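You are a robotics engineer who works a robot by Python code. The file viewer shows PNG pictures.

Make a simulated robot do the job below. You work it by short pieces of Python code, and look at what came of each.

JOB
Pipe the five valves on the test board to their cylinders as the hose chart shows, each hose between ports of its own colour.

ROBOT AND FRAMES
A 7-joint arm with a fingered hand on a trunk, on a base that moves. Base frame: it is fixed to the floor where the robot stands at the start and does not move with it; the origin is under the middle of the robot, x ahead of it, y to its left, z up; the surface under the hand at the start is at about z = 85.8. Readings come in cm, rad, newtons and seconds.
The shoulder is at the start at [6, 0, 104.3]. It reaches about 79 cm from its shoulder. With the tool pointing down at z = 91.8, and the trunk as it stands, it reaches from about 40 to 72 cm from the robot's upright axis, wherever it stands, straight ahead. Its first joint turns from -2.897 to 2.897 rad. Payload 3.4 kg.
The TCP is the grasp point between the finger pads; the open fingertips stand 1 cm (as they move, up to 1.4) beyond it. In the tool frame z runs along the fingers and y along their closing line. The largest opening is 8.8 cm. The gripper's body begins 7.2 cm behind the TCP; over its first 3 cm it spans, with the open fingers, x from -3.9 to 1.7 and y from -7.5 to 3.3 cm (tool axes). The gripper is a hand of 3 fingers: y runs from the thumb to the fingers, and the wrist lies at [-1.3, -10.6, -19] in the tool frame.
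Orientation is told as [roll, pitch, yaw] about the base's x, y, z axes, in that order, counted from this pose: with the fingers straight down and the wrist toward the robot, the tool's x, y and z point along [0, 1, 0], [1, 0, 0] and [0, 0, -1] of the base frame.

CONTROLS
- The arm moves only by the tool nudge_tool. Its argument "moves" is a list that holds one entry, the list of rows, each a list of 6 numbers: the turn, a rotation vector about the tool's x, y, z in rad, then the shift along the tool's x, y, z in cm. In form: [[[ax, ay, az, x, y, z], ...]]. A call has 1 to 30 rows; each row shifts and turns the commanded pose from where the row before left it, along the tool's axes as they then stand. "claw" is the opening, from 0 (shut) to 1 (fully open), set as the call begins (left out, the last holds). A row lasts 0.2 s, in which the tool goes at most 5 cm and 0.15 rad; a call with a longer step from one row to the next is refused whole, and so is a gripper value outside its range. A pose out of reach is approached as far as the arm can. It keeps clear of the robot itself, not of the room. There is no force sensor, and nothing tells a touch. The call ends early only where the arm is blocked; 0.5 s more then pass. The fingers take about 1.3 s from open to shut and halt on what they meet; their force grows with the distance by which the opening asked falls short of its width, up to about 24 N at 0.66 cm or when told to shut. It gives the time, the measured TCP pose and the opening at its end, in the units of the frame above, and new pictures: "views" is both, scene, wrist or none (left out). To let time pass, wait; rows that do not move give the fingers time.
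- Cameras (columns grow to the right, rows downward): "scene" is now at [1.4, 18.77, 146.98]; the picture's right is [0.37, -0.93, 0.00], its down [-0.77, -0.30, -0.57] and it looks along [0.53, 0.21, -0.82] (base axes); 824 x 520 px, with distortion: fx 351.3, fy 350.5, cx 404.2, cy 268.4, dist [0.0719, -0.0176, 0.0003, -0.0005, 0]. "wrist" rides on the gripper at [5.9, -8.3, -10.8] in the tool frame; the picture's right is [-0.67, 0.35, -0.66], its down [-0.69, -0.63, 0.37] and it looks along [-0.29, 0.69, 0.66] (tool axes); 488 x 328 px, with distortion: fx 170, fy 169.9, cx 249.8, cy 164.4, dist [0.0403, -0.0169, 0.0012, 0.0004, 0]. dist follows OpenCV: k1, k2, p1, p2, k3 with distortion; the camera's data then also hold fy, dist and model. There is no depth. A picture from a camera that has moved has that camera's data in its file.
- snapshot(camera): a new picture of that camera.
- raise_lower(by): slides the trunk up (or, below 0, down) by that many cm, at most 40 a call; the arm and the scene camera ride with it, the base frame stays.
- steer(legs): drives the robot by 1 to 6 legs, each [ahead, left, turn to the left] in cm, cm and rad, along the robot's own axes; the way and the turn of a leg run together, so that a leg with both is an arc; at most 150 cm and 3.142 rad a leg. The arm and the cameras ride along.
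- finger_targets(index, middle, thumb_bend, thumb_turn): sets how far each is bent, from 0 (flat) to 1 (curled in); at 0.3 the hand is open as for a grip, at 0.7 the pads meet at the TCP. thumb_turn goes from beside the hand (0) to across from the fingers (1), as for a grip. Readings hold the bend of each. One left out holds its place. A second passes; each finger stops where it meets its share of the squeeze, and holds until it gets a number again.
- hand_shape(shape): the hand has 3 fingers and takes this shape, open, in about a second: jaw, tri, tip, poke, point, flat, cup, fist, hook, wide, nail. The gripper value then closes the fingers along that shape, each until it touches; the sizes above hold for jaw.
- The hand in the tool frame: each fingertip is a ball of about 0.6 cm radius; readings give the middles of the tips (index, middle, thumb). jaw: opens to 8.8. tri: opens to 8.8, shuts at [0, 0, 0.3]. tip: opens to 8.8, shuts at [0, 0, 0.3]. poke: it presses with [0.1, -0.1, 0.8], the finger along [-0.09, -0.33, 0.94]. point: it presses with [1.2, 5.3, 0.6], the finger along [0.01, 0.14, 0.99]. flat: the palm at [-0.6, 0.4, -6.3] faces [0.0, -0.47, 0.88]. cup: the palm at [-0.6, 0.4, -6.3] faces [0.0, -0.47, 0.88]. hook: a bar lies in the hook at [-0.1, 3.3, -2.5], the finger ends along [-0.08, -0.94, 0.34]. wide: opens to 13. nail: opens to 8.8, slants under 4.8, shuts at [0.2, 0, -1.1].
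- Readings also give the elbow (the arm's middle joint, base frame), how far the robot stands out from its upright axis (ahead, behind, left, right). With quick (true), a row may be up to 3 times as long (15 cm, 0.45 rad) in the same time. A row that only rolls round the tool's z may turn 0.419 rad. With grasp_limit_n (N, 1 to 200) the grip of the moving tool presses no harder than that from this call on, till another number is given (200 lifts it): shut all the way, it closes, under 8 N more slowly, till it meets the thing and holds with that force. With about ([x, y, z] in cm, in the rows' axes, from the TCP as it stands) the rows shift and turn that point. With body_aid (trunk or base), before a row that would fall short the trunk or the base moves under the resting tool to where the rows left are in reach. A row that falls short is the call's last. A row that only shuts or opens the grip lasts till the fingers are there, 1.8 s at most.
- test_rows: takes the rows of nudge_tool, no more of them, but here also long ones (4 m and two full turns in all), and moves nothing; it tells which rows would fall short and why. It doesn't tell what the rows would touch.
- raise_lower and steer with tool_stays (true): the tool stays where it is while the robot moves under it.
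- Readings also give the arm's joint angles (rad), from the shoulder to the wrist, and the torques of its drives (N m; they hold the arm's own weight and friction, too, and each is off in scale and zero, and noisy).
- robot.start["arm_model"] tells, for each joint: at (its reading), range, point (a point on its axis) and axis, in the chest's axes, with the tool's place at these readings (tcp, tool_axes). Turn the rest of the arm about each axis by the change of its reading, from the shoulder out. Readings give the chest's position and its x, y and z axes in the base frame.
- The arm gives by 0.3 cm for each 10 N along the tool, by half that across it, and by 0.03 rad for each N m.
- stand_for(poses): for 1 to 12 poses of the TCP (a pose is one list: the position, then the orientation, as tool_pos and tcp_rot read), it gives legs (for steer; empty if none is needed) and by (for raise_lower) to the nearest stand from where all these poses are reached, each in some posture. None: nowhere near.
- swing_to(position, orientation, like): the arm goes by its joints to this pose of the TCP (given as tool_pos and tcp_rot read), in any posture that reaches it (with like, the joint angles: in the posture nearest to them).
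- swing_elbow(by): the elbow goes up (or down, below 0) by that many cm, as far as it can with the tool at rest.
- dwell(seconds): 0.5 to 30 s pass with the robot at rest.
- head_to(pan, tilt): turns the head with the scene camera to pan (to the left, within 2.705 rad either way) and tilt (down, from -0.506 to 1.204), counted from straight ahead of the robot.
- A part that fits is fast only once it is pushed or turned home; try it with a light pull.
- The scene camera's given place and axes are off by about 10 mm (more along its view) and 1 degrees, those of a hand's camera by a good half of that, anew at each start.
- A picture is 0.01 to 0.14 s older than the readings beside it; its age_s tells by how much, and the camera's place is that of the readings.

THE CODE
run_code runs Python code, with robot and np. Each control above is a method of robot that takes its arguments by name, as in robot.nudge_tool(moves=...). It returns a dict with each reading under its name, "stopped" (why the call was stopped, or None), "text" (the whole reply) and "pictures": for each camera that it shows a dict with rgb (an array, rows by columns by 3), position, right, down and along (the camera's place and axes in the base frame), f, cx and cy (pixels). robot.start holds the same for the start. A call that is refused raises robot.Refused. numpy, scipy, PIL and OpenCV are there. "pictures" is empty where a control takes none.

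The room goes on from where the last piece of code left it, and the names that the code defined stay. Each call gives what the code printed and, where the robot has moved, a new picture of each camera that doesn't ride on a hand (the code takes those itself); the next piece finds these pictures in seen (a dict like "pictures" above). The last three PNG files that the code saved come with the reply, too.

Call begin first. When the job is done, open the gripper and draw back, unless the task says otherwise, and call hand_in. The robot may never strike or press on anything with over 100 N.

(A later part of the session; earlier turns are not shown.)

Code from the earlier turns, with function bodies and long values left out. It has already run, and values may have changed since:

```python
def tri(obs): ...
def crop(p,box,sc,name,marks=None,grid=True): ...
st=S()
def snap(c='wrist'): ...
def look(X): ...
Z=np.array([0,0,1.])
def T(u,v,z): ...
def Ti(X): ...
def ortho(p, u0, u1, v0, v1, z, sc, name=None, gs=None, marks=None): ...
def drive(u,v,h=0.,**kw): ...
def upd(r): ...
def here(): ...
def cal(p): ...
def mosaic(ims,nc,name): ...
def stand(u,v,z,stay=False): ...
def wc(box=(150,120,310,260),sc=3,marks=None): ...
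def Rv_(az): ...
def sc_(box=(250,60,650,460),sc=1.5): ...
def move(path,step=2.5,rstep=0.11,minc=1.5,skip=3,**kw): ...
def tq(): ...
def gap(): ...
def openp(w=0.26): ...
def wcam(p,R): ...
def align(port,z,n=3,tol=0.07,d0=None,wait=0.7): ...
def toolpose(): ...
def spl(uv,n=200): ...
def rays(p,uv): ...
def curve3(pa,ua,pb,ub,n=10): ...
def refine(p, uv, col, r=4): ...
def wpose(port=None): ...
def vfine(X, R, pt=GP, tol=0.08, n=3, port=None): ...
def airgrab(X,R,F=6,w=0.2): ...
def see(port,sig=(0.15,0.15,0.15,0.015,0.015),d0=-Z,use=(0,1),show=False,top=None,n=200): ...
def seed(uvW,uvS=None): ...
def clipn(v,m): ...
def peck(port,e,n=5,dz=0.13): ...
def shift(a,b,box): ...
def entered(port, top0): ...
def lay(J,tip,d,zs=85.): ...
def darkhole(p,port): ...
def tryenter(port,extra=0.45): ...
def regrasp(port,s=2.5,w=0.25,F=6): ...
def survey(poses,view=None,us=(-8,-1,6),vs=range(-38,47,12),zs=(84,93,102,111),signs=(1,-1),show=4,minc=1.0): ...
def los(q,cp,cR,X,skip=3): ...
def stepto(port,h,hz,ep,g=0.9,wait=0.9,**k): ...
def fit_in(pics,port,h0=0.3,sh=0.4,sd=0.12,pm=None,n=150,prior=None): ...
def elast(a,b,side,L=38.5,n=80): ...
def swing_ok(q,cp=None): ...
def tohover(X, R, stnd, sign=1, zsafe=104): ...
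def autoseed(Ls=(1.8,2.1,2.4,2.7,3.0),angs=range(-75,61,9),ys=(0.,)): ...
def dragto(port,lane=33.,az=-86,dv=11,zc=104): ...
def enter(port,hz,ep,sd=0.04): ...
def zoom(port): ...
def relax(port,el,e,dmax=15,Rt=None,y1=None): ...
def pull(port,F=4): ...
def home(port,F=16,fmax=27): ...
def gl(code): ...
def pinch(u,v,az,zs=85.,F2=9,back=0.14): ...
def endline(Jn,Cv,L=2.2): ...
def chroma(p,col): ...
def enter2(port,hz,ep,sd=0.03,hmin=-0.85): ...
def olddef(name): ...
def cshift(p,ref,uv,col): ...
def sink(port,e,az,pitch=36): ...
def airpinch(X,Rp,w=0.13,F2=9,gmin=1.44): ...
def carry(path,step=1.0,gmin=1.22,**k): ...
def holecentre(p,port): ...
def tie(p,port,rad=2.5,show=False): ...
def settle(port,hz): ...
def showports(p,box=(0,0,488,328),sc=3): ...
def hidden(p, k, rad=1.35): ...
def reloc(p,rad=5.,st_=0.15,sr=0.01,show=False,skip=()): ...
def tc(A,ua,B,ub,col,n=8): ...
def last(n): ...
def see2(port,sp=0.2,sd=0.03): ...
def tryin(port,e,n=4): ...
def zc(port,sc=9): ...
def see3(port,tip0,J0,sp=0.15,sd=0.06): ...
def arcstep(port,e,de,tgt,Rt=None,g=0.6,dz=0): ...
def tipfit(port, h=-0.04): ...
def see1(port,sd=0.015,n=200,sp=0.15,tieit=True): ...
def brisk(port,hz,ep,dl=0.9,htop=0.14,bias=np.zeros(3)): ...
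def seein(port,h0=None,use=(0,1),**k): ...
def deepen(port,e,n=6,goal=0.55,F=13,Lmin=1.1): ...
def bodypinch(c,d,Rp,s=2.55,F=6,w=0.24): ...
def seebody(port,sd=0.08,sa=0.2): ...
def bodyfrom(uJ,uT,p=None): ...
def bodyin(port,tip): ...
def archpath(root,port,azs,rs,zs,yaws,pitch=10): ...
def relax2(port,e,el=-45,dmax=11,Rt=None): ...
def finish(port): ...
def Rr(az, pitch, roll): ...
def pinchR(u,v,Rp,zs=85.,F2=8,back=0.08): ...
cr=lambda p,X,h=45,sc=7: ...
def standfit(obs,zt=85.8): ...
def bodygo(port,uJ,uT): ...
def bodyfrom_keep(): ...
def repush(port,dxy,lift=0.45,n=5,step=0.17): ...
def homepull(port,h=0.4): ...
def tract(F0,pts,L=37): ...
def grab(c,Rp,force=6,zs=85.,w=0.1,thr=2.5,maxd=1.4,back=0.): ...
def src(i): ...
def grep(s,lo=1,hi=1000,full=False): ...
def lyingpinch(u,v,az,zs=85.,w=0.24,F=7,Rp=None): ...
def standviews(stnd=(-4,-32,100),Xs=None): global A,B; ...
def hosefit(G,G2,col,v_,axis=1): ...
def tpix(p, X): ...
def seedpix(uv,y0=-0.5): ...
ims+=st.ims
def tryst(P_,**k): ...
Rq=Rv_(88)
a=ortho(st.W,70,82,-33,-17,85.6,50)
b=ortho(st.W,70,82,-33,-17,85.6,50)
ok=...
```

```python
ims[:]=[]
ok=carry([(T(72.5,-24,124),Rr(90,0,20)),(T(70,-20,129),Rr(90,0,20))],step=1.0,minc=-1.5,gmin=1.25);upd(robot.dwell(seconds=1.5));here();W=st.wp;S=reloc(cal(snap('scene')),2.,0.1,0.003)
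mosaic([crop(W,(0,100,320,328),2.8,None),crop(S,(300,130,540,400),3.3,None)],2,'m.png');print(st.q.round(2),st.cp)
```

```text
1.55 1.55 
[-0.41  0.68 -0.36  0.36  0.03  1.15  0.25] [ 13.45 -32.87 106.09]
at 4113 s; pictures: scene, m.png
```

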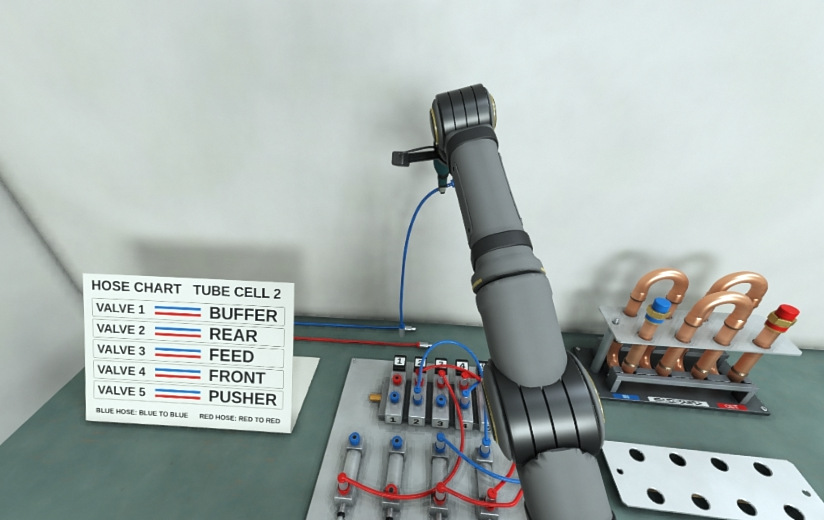

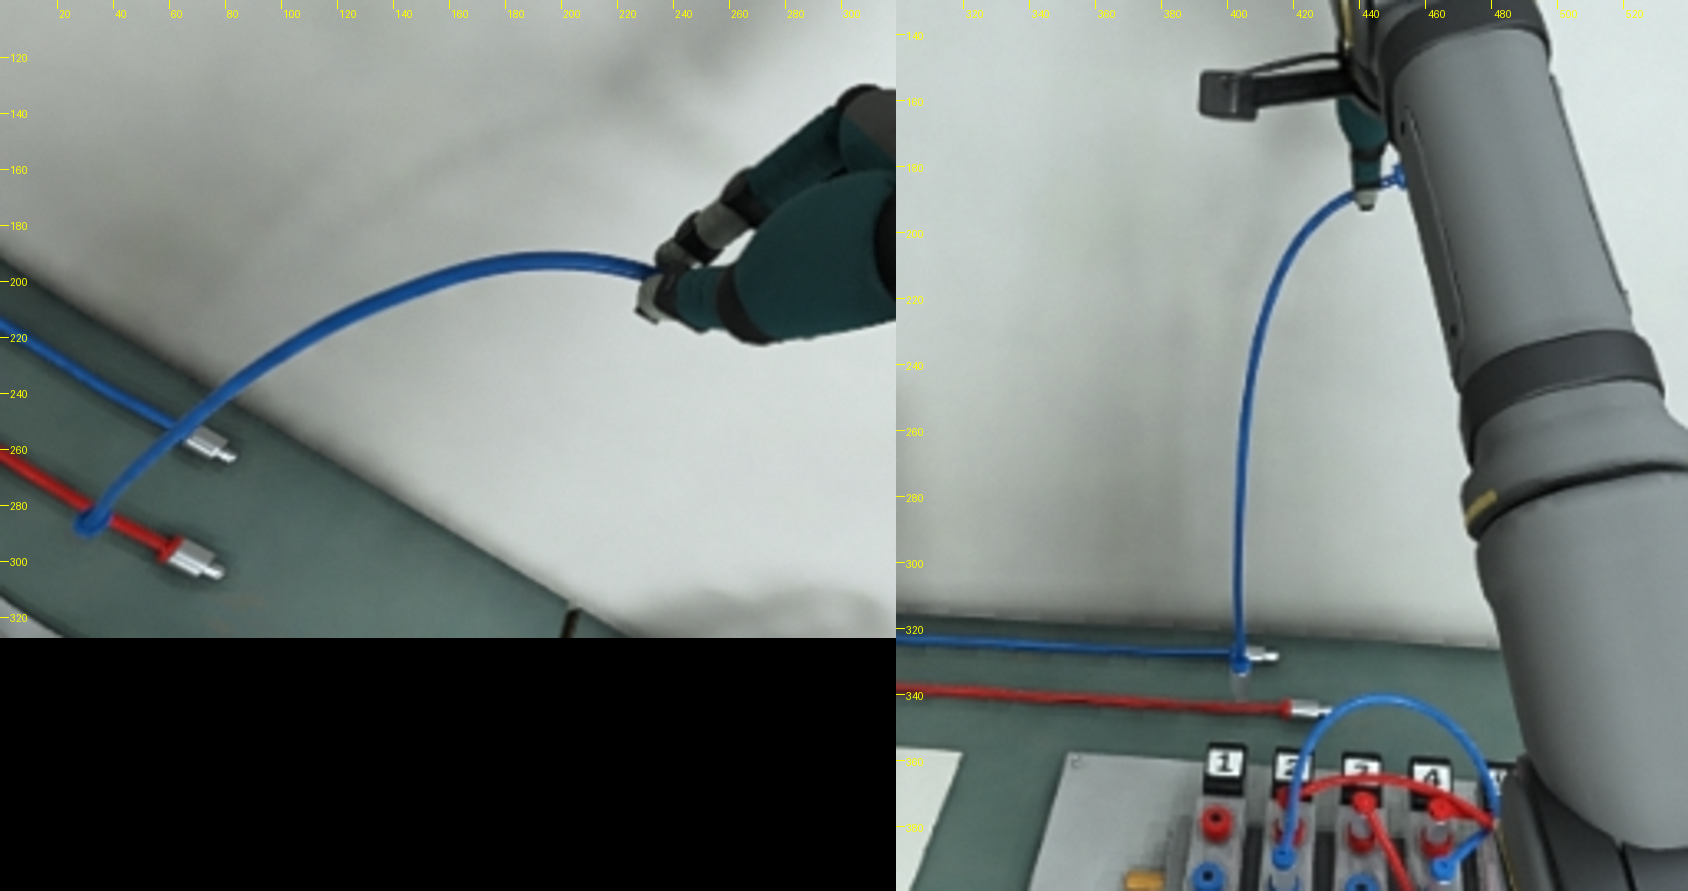

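```python
last('tri');Xf=tri([W,S],[(31.5,286),(403.7,330.5)]);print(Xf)
Rq=Rr(90,0,20)
o=tryst([(T(70,-20,132),Rq),(T(62,-9,132),Rq),(T(50,-8,131),Rq)],us=(-4,6),vs=(-38,-30,-22),zs=(111,),show=3)
o=tryst([(T(50,-8,131),Rq),(T(36,-8,130),Rq),(T(33,5,128),Rq)],us=(-22,-15,-8),vs=(-30,-22,-14),zs=(111,),show=3)
o=tryst([(T(33,5,128),Rq),(T(33,33,126),Rr(90,0,10)),(T(33,25,112),Rv_(90)),(T(33,10,98),Rv_(90)),(T(33,6,86),Rv_(90))],us=(-22,-15,-8),vs=(-22,-14,-6,2),zs=(100,111,),show=3)
```

```text
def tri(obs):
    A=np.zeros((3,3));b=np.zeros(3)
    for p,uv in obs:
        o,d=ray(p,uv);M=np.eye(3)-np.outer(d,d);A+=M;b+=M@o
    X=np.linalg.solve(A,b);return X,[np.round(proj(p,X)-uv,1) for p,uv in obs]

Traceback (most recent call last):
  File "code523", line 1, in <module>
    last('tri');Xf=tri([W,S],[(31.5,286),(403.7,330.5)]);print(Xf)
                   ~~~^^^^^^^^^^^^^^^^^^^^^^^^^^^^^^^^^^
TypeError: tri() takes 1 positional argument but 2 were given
at 4113 s; pictures: none, as the robot has not moved
```

```python
Xf,r_=tri([(W,(31.5,286)),(S,(403.7,330.5))]);print(Ti(Xf),r_,Ti(st.p))
Rq=Rr(90,0,20)
o=tryst([(T(70,-20,132),Rq),(T(62,-9,132),Rq),(T(50,-8,131),Rq)],us=(-4,6),vs=(-38,-30,-22),zs=(111,),show=3)
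o=tryst([(T(50,-8,131),Rq),(T(36,-8,130),Rq),(T(33,5,128),Rq)],us=(-22,-15,-8),vs=(-30,-22,-14),zs=(111,),show=3)
o=tryst([(T(33,5,128),Rq),(T(33,33,126),Rr(90,0,10)),(T(33,25,112),Rv_(90)),(T(33,10,98),Rv_(90)),(T(33,6,86),Rv_(90))],us=(-22,-15,-8),vs=(-22,-14,-6,2),zs=(100,111,),show=3)
```

```text
[ 69.613 -11.988  92.347] [array([3.1, 1.5]), array([-2. , -0.1])] [ 70.138 -19.867 129.15 ]
    1.99 (6, -30, 111) 1 0.47 0.9 (np.float64(5.865744629009353), 'self') [-0.71 -0.14  0.05  1.57 -0.74  1.02  0.93] 
    1.97 (6, -22, 111) 1 0.55 0.82 (np.float64(6.510828303691809), 'self') [-0.4  -0.33  0.1   1.73 -0.51  0.88  0.66] 
    1.46 (6, -38, 111) 1 0.18 1.05 (np.float64(4.187542396649872), 'self') [-0.99  0.09 -0.07  1.31 -0.82  1.15  1.04] 
    1.98 (-15, -22, 111) 1 0.35 0.79 (np.float64(5.493901651530368), 'self') [-0.59  0.08  0.21  1.42 -0.82  1.    1.03] 
    1.96 (-8, -30, 111) 1 0.65 0.93 (np.float64(4.014565338806574), 'self') [-0.86  0.18  0.25  1.31 -0.96  1.23  1.23] 
    1.95 (-15, -14, 111) 1 0.52 0.71 (np.float64(5.39756519397113), 'self') [-0.2  -0.13  0.37  1.65 -0.61  0.82  0.82] 
    1.04 (-15, 2, 111) 1 0.34 0.13 (4.0, 'table', 3) [ 0.3   0.56  0.4   2.21 -2.46  0.31  2.4 ] 
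    0.96 (-8, -6, 111) 1 0.16 0.33 (np.float64(3.73448079482779), 'self') [-0.16  0.43  0.25  2.41 -2.32  0.44  2.63] 
    0.84 (-22, 2, 111) 1 0.35 0.0 (4.0, 'table', 3) [-0.3   0.69 -0.25  1.9  -0.73 -0.1   0.9 ]
at 4113 s; pictures: none, as the robot has not moved
```

```python
ims[:]=[];upd(robot.raise_lower(by=4.5));drive(6,-30,tool_stays=True);print(Ti(st.p),gap())
ok=carry([(T(68,-14,133),Rq),(T(64,-7,133),Rq),(T(50,-6.5,132),Rq)],step=1.0,minc=0,gmin=1.25);look(T(48,0,105));ims.append(sc_((250,80,560,420),2.2))
if ok:
    drive(-8,-28,tool_stays=True);ok=carry([(T(37,-6,131),Rq),(T(33.5,3,129),Rq)],step=1.0,minc=0,gmin=1.25);ims.append(sc_((250,80,560,420),2.2))
mosaic(ims,2,'m.png')
PD=[(T(33.5,36,126),Rr(90,0,15)),(T(33.5,31,119),Rr(90,0,10)),(T(33.5,21,109),Rr(90,0,5)),(T(33.5,12,99),Rv_(90)),(T(33.5,8,92),Rv_(90)),(T(33.5,7,86.5),Rv_(90))]
o=tryst(PD,us=(-22,-15,-8,-1),vs=(-22,-14,-8,-2,4),zs=(98,104,111,),show=5)
```

```text
base [  5.728 -30.222   0.   ]
[ 70.065 -19.871 133.82 ] 1.55
1.55 1.55 1.55 
base [ -8.02  -27.181  -0.007]
1.55 1.55 
    1.05 (-8, -8, 111) 1 0.22 0.24 (np.float64(3.1877566438143843), 'self') [-0.72  0.44 -0.22  2.34 -2.27  0.3   2.78] 
    0.96 (-22, 4, 111) 1 0.45 0.01 (4.5, 'table', 3) [-0.14  0.67 -0.11  1.89 -0.37 -0.06  0.45] 
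    0.96 (-15, 4, 104) 1 0.35 0.0 (4.5, 'table', 3) [-0.2   0.28 -0.15  2.22 -0.02  0.    0.09] 
    0.91 (-15, 4, 111) 1 0.35 0.04 (4.5, 'table', 3) [-0.41  0.54 -0.37  2.2  -0.43 -0.23  0.61] 
    0.62 (-8, -2, 104) 1 0.11 0.16 (np.float64(3.385785583693872), 'self') [-0.61  0.11 -0.31  2.46 -1.82  0.16  2.09]
at 4142 s; pictures: scene, m.png
```

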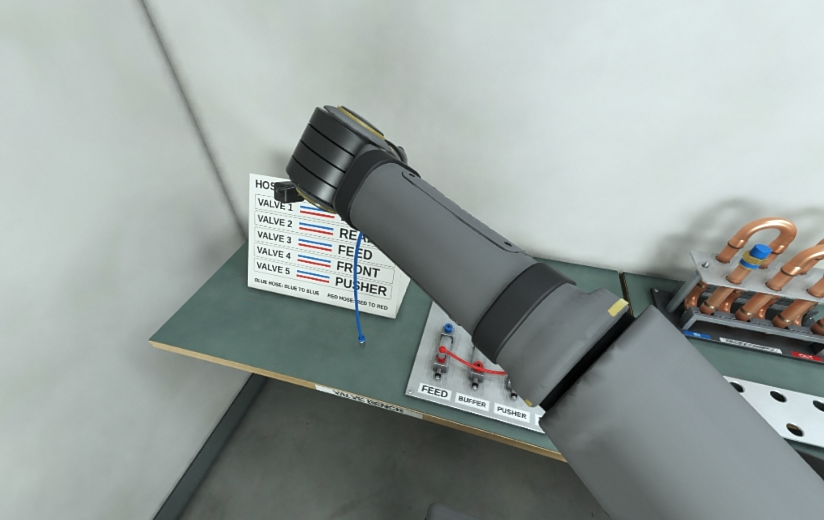

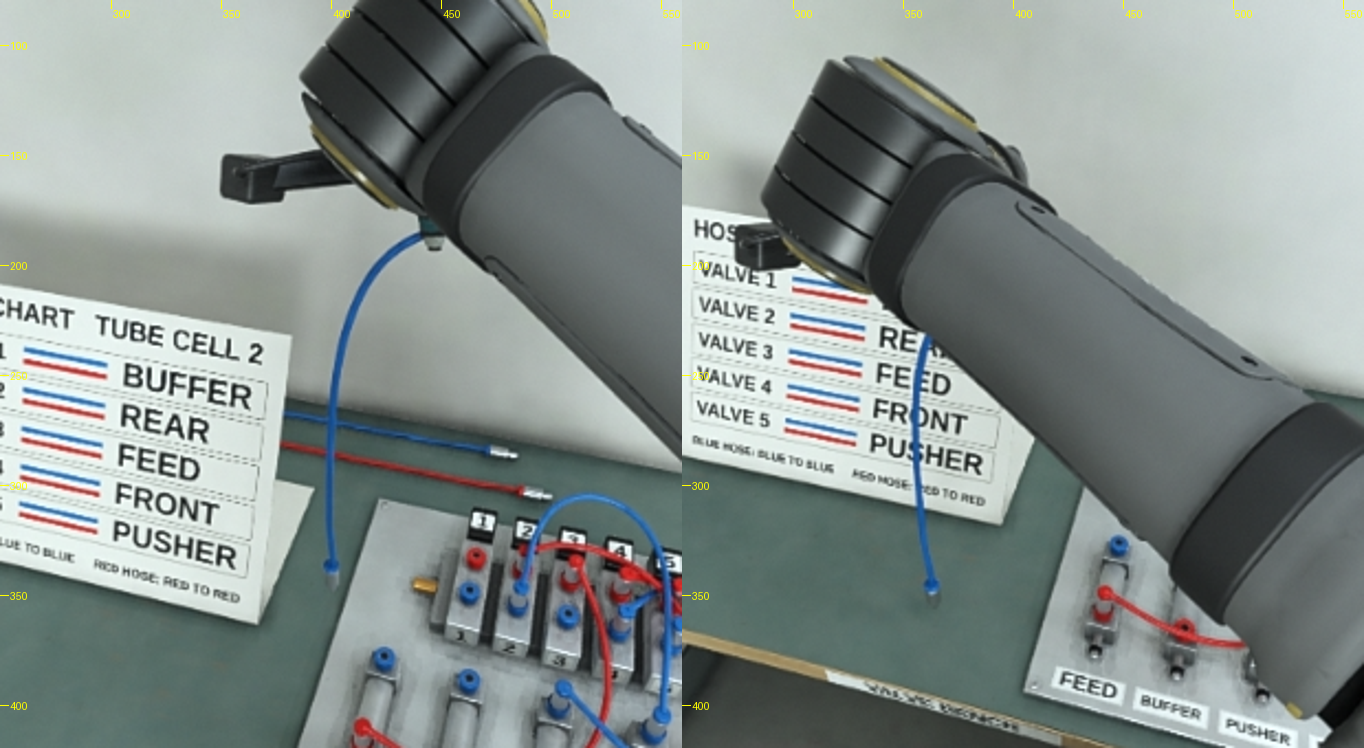

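```python
ims[:]=[]
drive(-8,4);print(Ti(st.p),gap());look(T(33,30,95))
print(tryst([(st.p,st.R)]+PD[:3],us=(-8,),vs=(4,),zs=(111,),show=1) and '')
ok=carry(PD[:3],step=1.0,minc=0,gmin=1.25);ims.append(sc_((200,120,600,450),1.8))
if ok:
    stand(-6,-22,99,stay=True);print(Ti(st.p),gap());look(T(33,22,88))
    ok=carry(PD[3:5],step=1.0,minc=0,gmin=1.25);ims.append(sc_((200,120,600,450),1.8));ims.append(wc((100,100,400,328),2.1))
mosaic(ims,3,'m.png')
```

```text
base [-8.165  4.258 -0.004]
[ 33.817  34.805 128.78 ] 1.55
    1.96 (-8, 4, 111) 1 0.36 0.63 (np.float64(4.315513876037788), 'self') [-0.81 -0.19 -0.19  2.2  -0.77  0.63  1.13] 

1.55 1.55 1.55 
base [ -5.647 -21.713   0.   ]
[ 33.583  21.391 108.91 ] 1.55
1.55 1.55
at 4173 s; pictures: scene, m.png
```

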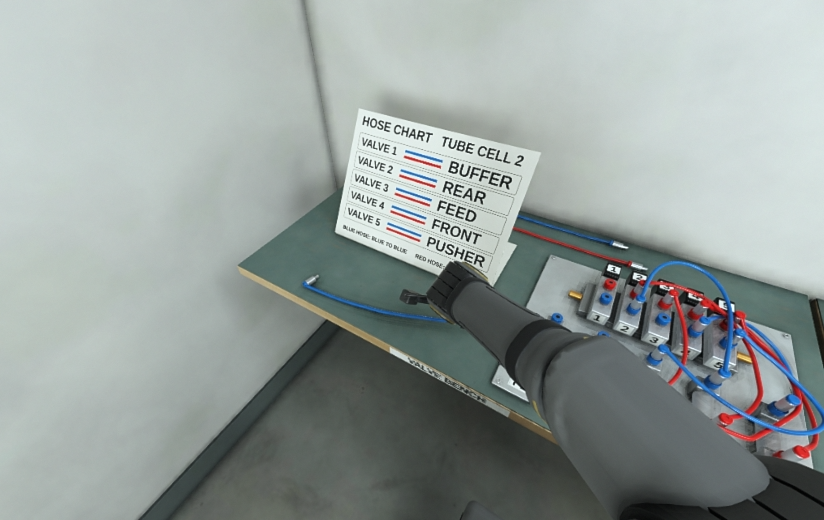

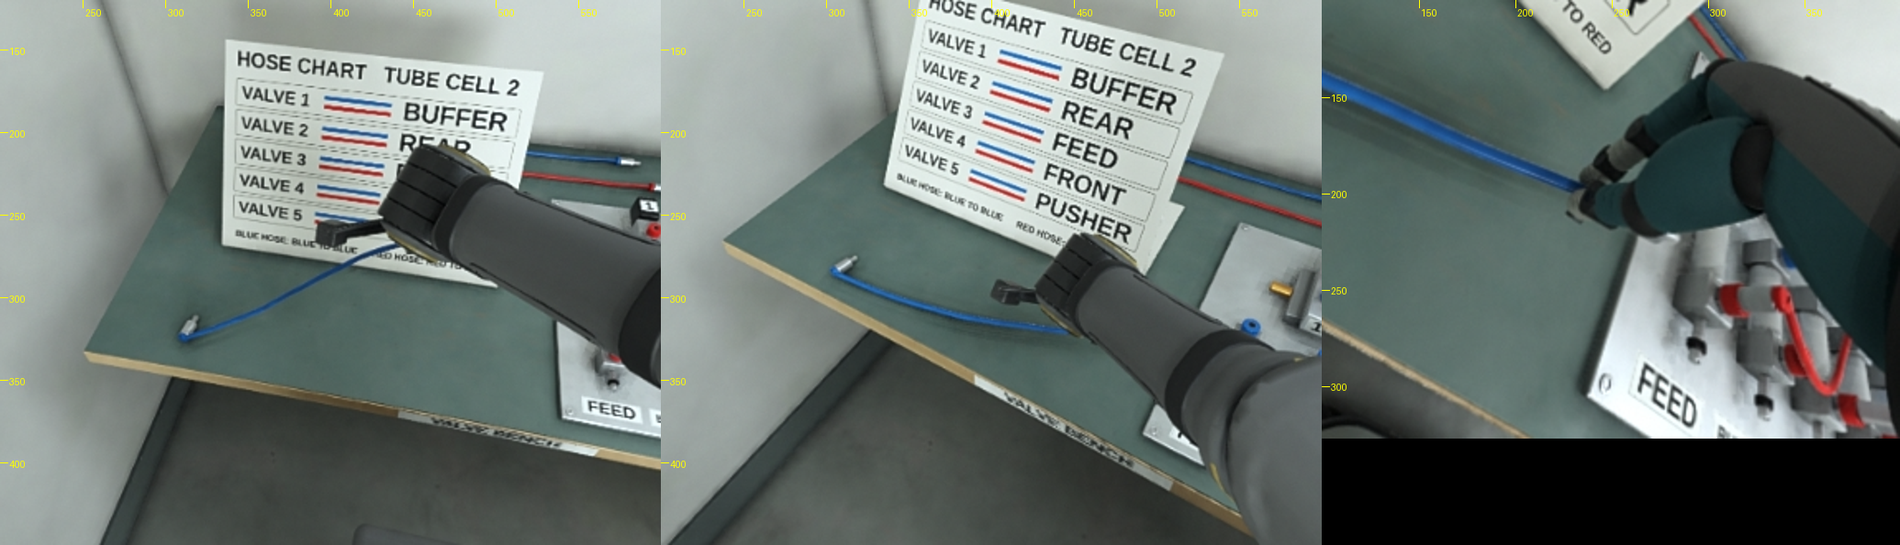

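```python
ims[:]=[];Rq=Rv_(90)
ok=carry([(T(33,3,91),Rq),(T(32.8,2.1,88.5),Rq)],step=0.9,minc=-2,gmin=1.25);e=vfine(T(32.8,2.1,86.6),Rq,tol=0.15);ims.append(wc((180,140,340,280),3.6))
openp(0.16);ims.append(wc((180,140,340,280),3.6));move([(st.p+Z*3,st.R)],minc=-3,step=1);move([(T(36,0,101),Rq)],minc=-3);wpose();ims.append(ortho(st.W,25,45,-8,16,86,28))
look(T(33,22,88));S=reloc(cal(snap('scene')),2.,0.1,0.003);ims.append(ortho(S,22,50,-8,54,85.5,20));mosaic(ims,3,'m.png')
```

```text
1.55 1.55
at 4183 s; pictures: scene, m.png
```

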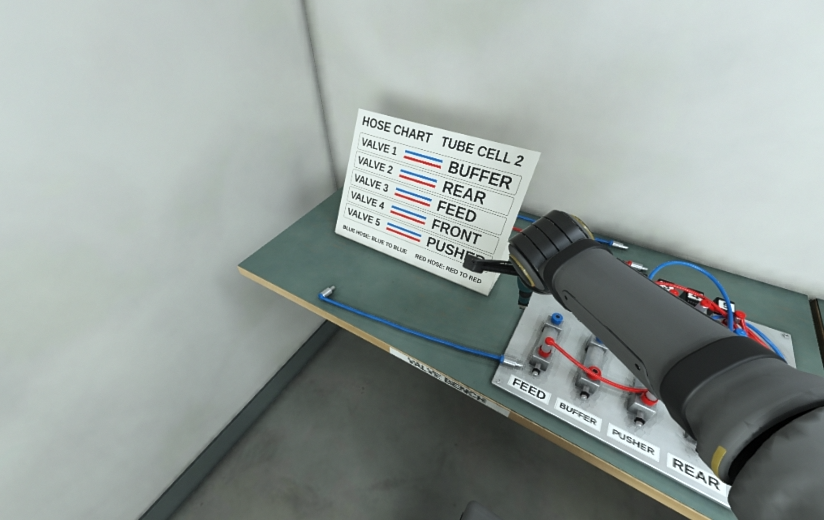

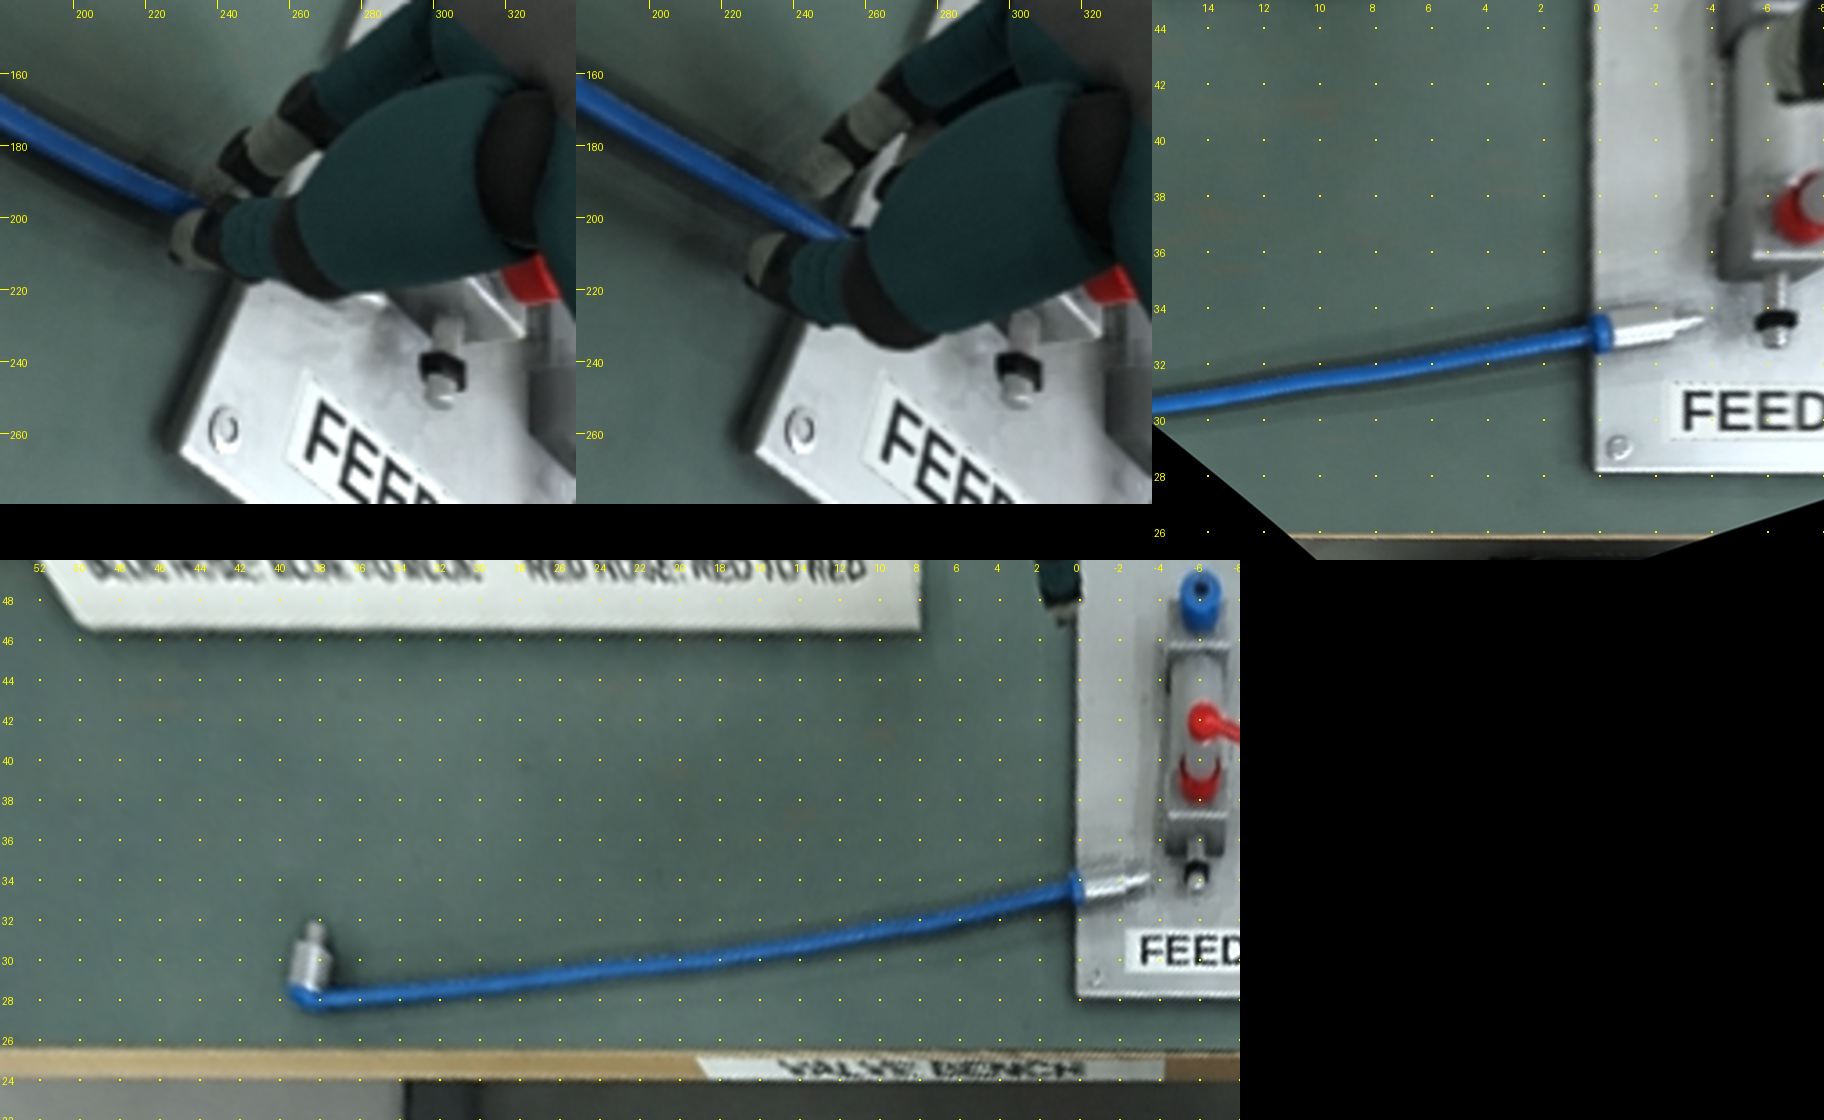

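```python
Rq=Rv_(90)
o=tryst([(T(68,-13.3,108),Rq),(T(71.8,-13.3,92),Rq),(T(71.8,-13.3,86),Rq),(T(71.8,-18,100),Rq),(T(71,-22,112),Rr(90,0,10))],us=(6,),vs=(-38,-32,-26,-20),zs=(100,106),show=3)
move([(T(40,-4,108),Rq)],minc=0);stand(6,-30,105,stay=True);openp(0.14)
move([(T(55,-10,110),Rq),(T(70,-13.3,106),Rq),(T(71.6,-13.3,98),Rq)],minc=-1);move([(T(71.7,-13.3,91.5),Rq)],minc=-1,step=1.5);upd(robot.dwell(seconds=0.5));wpose();print(list(st.W.get('m',[])),Ti(st.tp));b=ortho(st.W,66,80,-22,-6,85.6,50)
look(T(70,-12,96));mosaic([b,sc_((300,180,520,370),3.5)],2,'m.png')
```

```text
1.96 (6, -26, 100) 1 0.6 0.49 (3.5, 'wall', 3) [-0.03  0.47  0.05  0.98 -0.09  0.88  0.09] 
    1.95 (6, -32, 100) 1 0.41 0.58 (3.5, 'wall', 3) [-0.18  0.52  0.02  0.91 -0.19  0.91  0.25] 
    1.95 (6, -20, 100) 1 0.62 0.44 (3.5, 'wall', 3) [ 0.12  0.47  0.07  0.97  0.02  0.88 -0.07] 
base [  5.872 -30.776  -0.007]
[] [ 71.836 -13.352  91.364]
at 4199 s; pictures: scene, m.png
```

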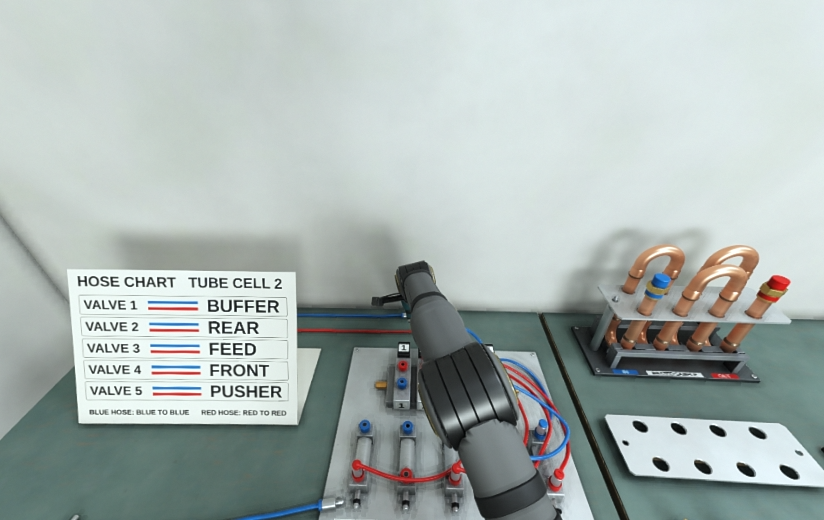

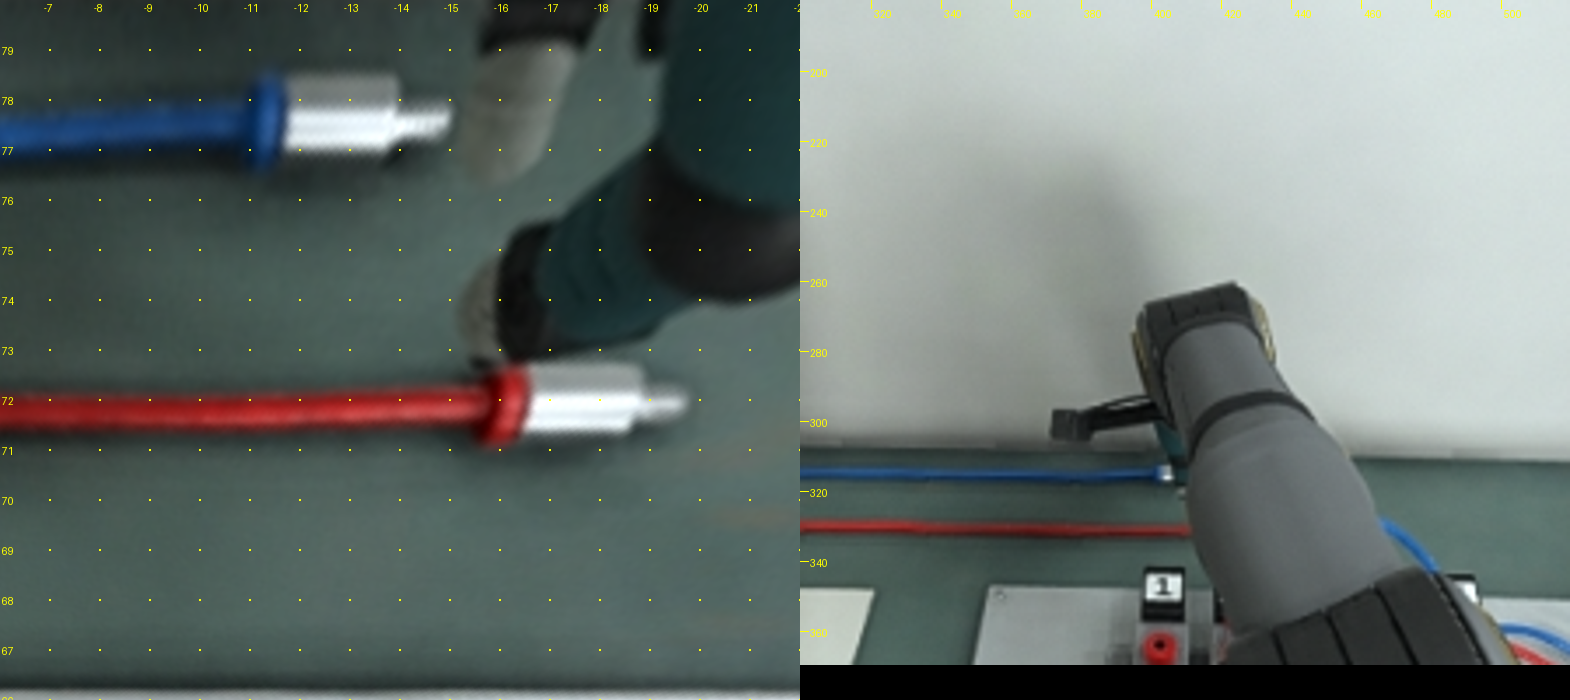

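```python
ok=pinch(71.8,-13.6,92,zs=85,back=0.02,F2=7);print(ok,st.r['fingertips'])
if ok:
    ok=carry([(T(71.8,-14,94),Rv_(91)),(T(71.8,-15,102),Rv_(90))],step=1.2,minc=-1.5,gmin=1.2);ims.append(wc((140,130,320,290),3));ims.append(sc_((250,180,520,380),2.4));print(st.r['fingertips']);mosaic(ims,3,'m.png')
```

```text
touch at z 85.66 F 3.4
err [-0.02 -0.11 -0.06] open 1.99
gap 1.43 [[0.1, 0.64, 0.37], [-0.7, -0.31, -4.5], [0.03, -0.79, 0.26]]
1.4 1.4 1.35
True [[0.15, 0.59, 0.37], [-0.74, -0.18, -4.94], [-0.02, -0.76, 0.42]]
1.51 1.51 
[[0.27, 0.61, 0.37], [-0.74, -0.18, -4.94], [0.1, -0.9, 0.43]]
at 4219 s; pictures: scene, m.png
```

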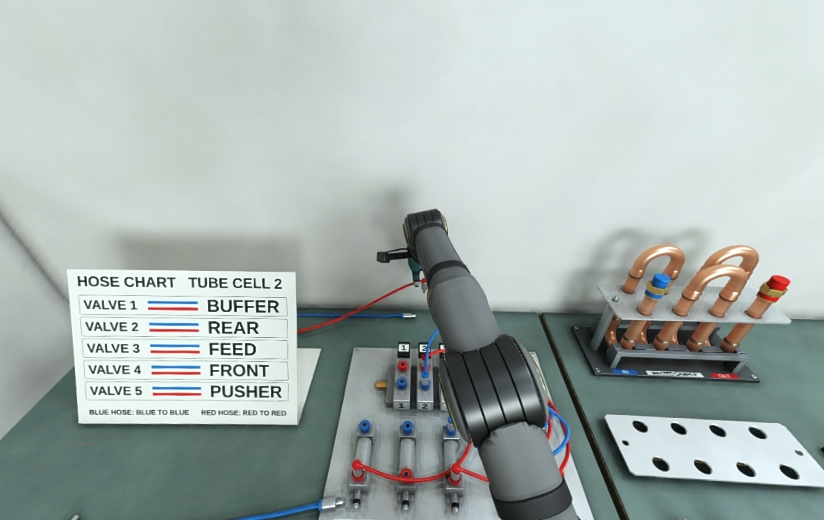

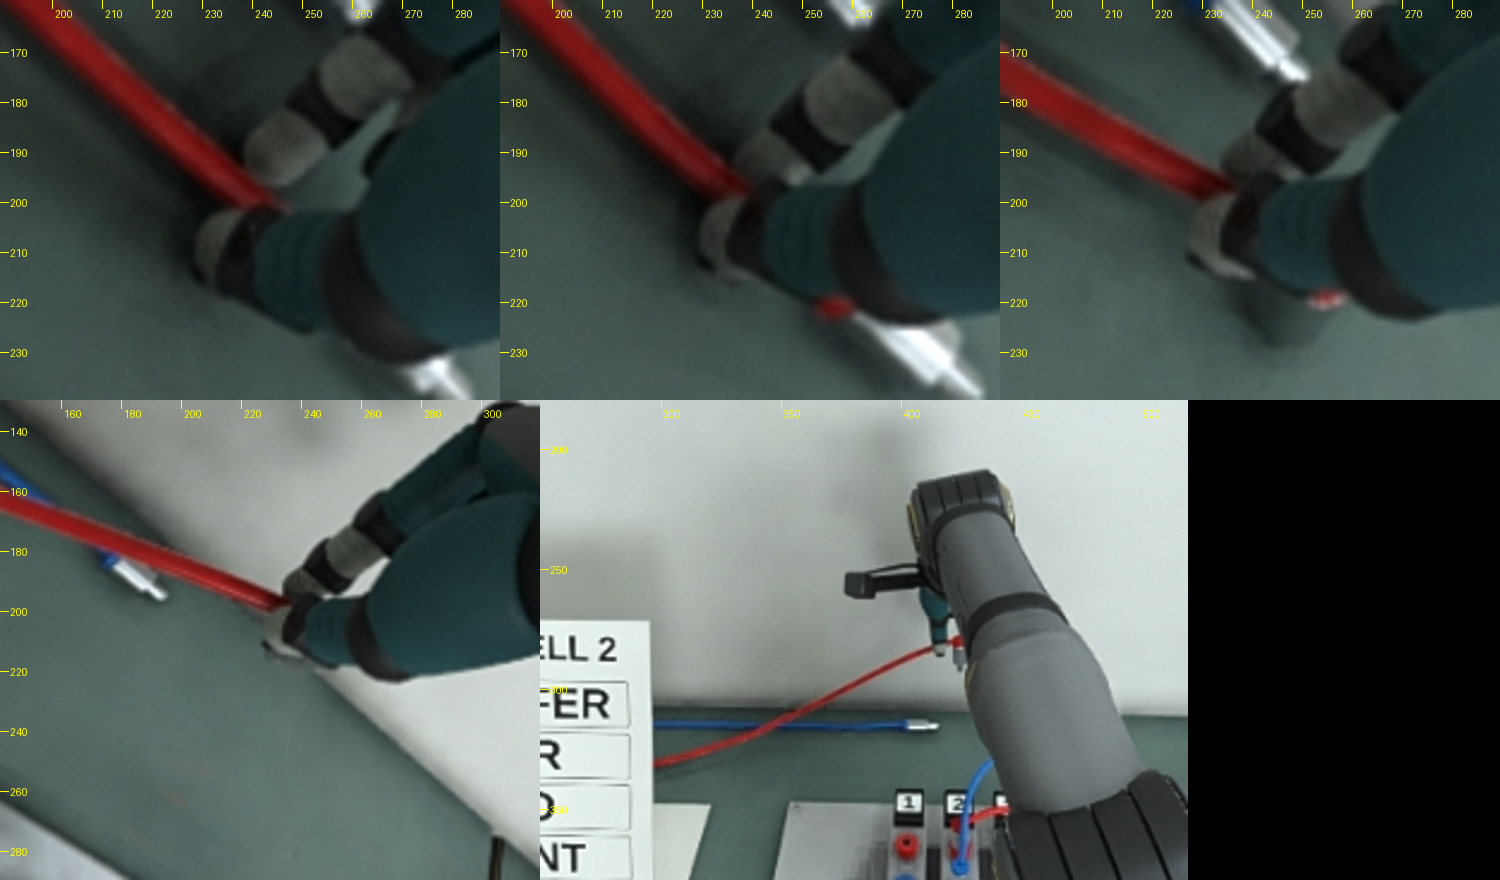

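```python
ims[:]=[];Rq=Rr(90,0,20)
ok=carry([(T(71.5,-18,110),Rr(90,0,8)),(T(71.5,-20,118),Rr(90,0,15)),(T(71,-20,124),Rq),(T(70,-19,128),Rq)],step=1.1,minc=-1.5,gmin=1.25);ims.append(sc_((250,80,560,420),2.0))
if ok:
    upd(robot.raise_lower(by=float(min(5.5,st.r['trunk travel left (down, up)'][1]-0.2))));print(Ti(st.p),gap())
    ok=carry([(T(68,-14,133),Rq),(T(64,-7,133),Rq),(T(50,-6.5,132),Rq)],step=1.0,minc=0,gmin=1.25);look(T(48,0,105));ims.append(sc_((250,80,560,420),2.0))
if ok:
    drive(-8,-28,tool_stays=True);ok=carry([(T(39,-6,131),Rq),(T(37.5,3,129),Rq)],step=1.0,minc=0,gmin=1.25);ims.append(sc_((250,80,560,420),2.0))
mosaic(ims,3,'m.png')
```

```text
1.51 1.51 1.51 1.51 
[ 69.846 -19.147 133.43 ] 1.51
1.51 1.51 1.51 
base [ -7.713 -27.505  -0.01 ]
1.51 1.51
at 4254 s; pictures: scene, m.png
```

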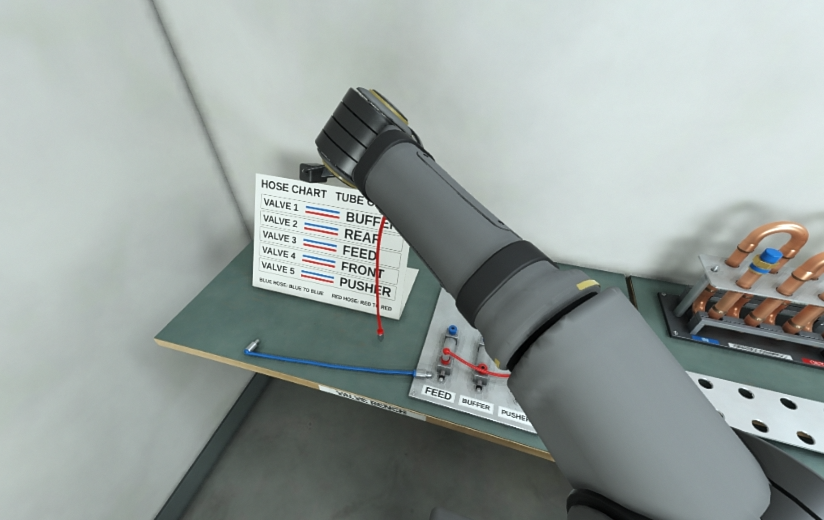

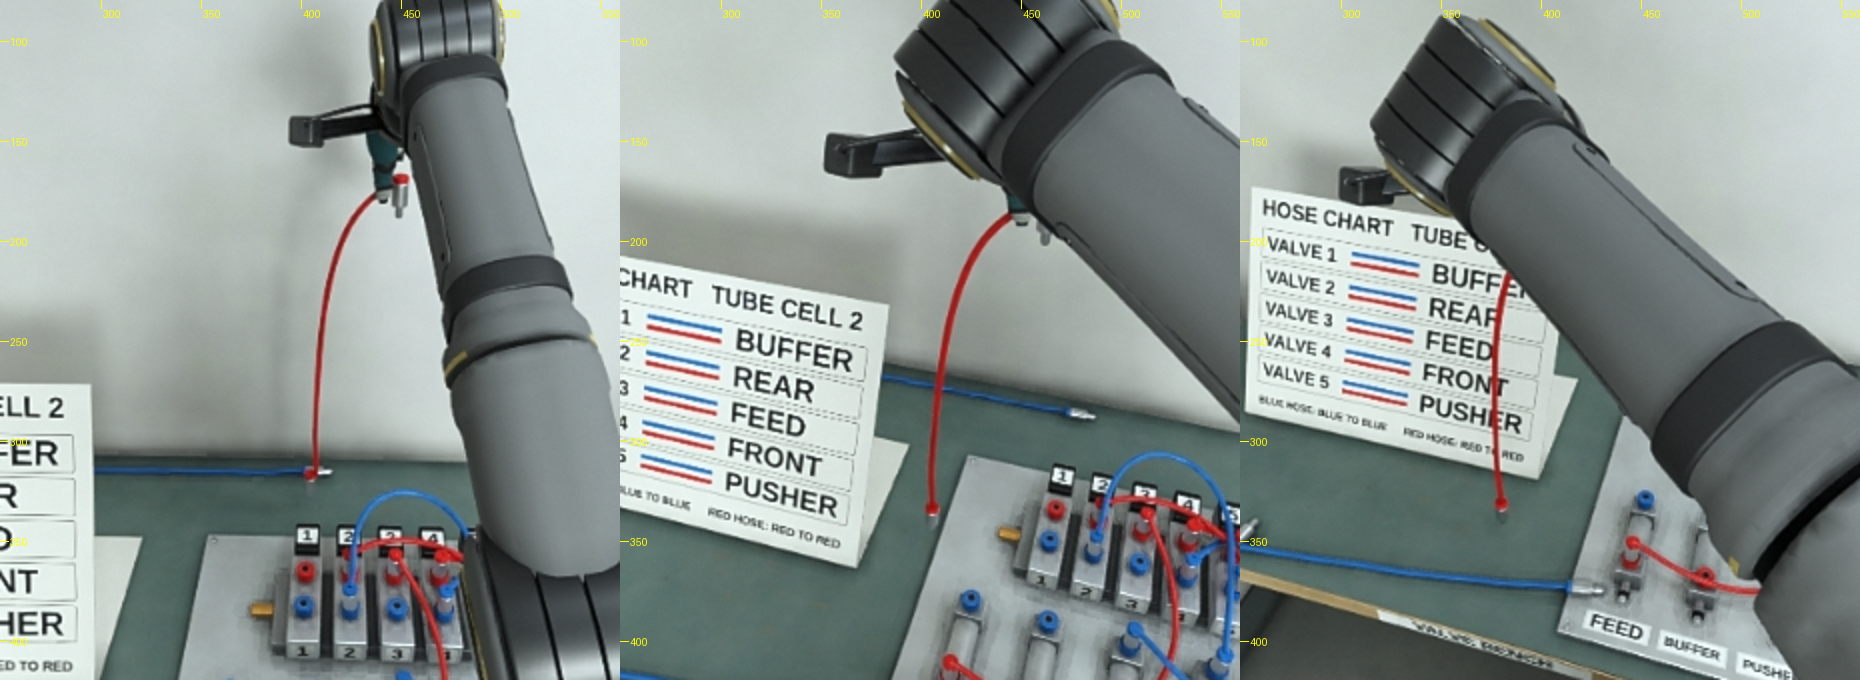

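```python
ims[:]=[]
drive(-7,8);print(Ti(st.p),gap());look(T(36,34,95))
ok=carry([(T(38,41,127),Rr(90,0,10))],step=1.0,minc=0,gmin=1.25);upd(robot.dwell(seconds=1));ims.append(sc_((200,120,600,450),1.6))
ok=ok and carry([(T(38,39,123),Rr(90,0,8)),(T(38,34,118),Rr(90,0,5)),(T(37.5,24,109),Rr(90,0,3))],step=1.0,minc=0,gmin=1.25);ims.append(sc_((200,120,600,450),1.6))
if ok:
    stand(-4,-20,99,stay=True);print(Ti(st.p),gap());look(T(36,24,88))
    ok=carry([(T(37,15,99),Rv_(90)),(T(36.7,9,91),Rv_(90))],step=1.0,minc=0,gmin=1.25);ims.append(sc_((200,120,600,450),1.6));ims.append(wc((160,130,340,290),3.3))
mosaic(ims,2,'m.png')
```

```text
base [-7.685  7.224 -0.001]
[ 37.863  37.876 128.82 ] 1.51
1.51 
1.51 1.51 1.51 
base [ -3.963 -20.62   -0.005]
[ 37.649  23.249 109.04 ] 1.51
1.51 1.51
at 4293 s; pictures: scene, m.png
```

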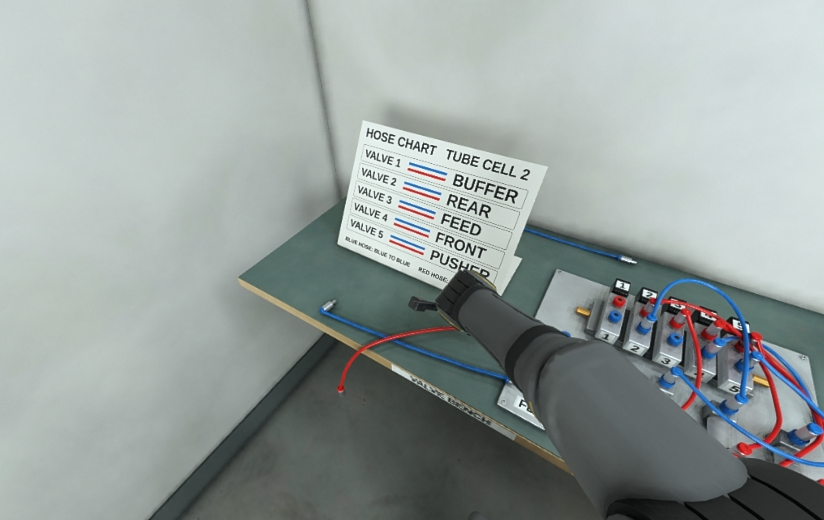

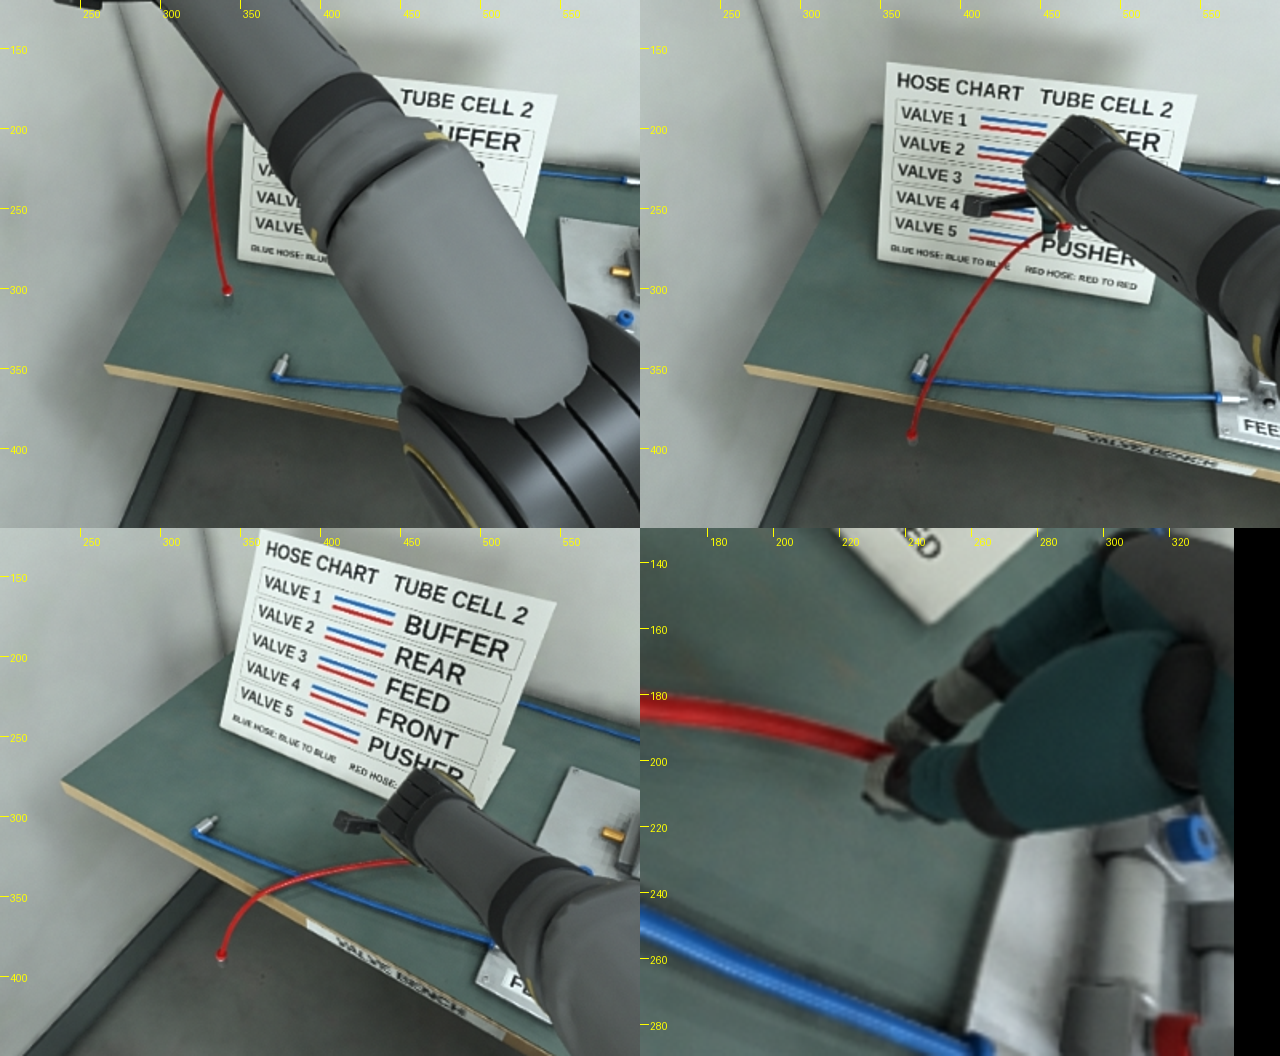

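```python
ims[:]=[]
ok=carry([(T(37,15,100),Rv_(90)),(T(37.5,22,110),Rv_(90))],step=0.9,minc=0,gmin=1.25);ims.append(sc_((200,120,600,450),1.6))
if ok:
    stand(-7,2,111,stay=True);look(T(36,30,95));print(Ti(st.p),gap())
    ok=carry([(T(37,27,118),Rv_(88)),(T(36,30,124),Rr(85,0,3)),(T(37,33,128.5),Rr(80,0,5))],step=0.8,minc=0,gmin=1.25);upd(robot.dwell(seconds=1));ims.append(sc_((200,120,600,450),1.6));ims.append(wc((0,100,320,328),2))
mosaic(ims,3,'m.png');print(st.q.round(2))
```

```text
1.51 1.51 
base [-6.92   1.638 -0.002]
[ 37.319  22.032 110.21 ] 1.51
1.51 1.51 1.51 
[-1.13  0.37 -0.38  0.91 -0.45  1.44  0.93]
at 4325 s; pictures: scene, m.png
```

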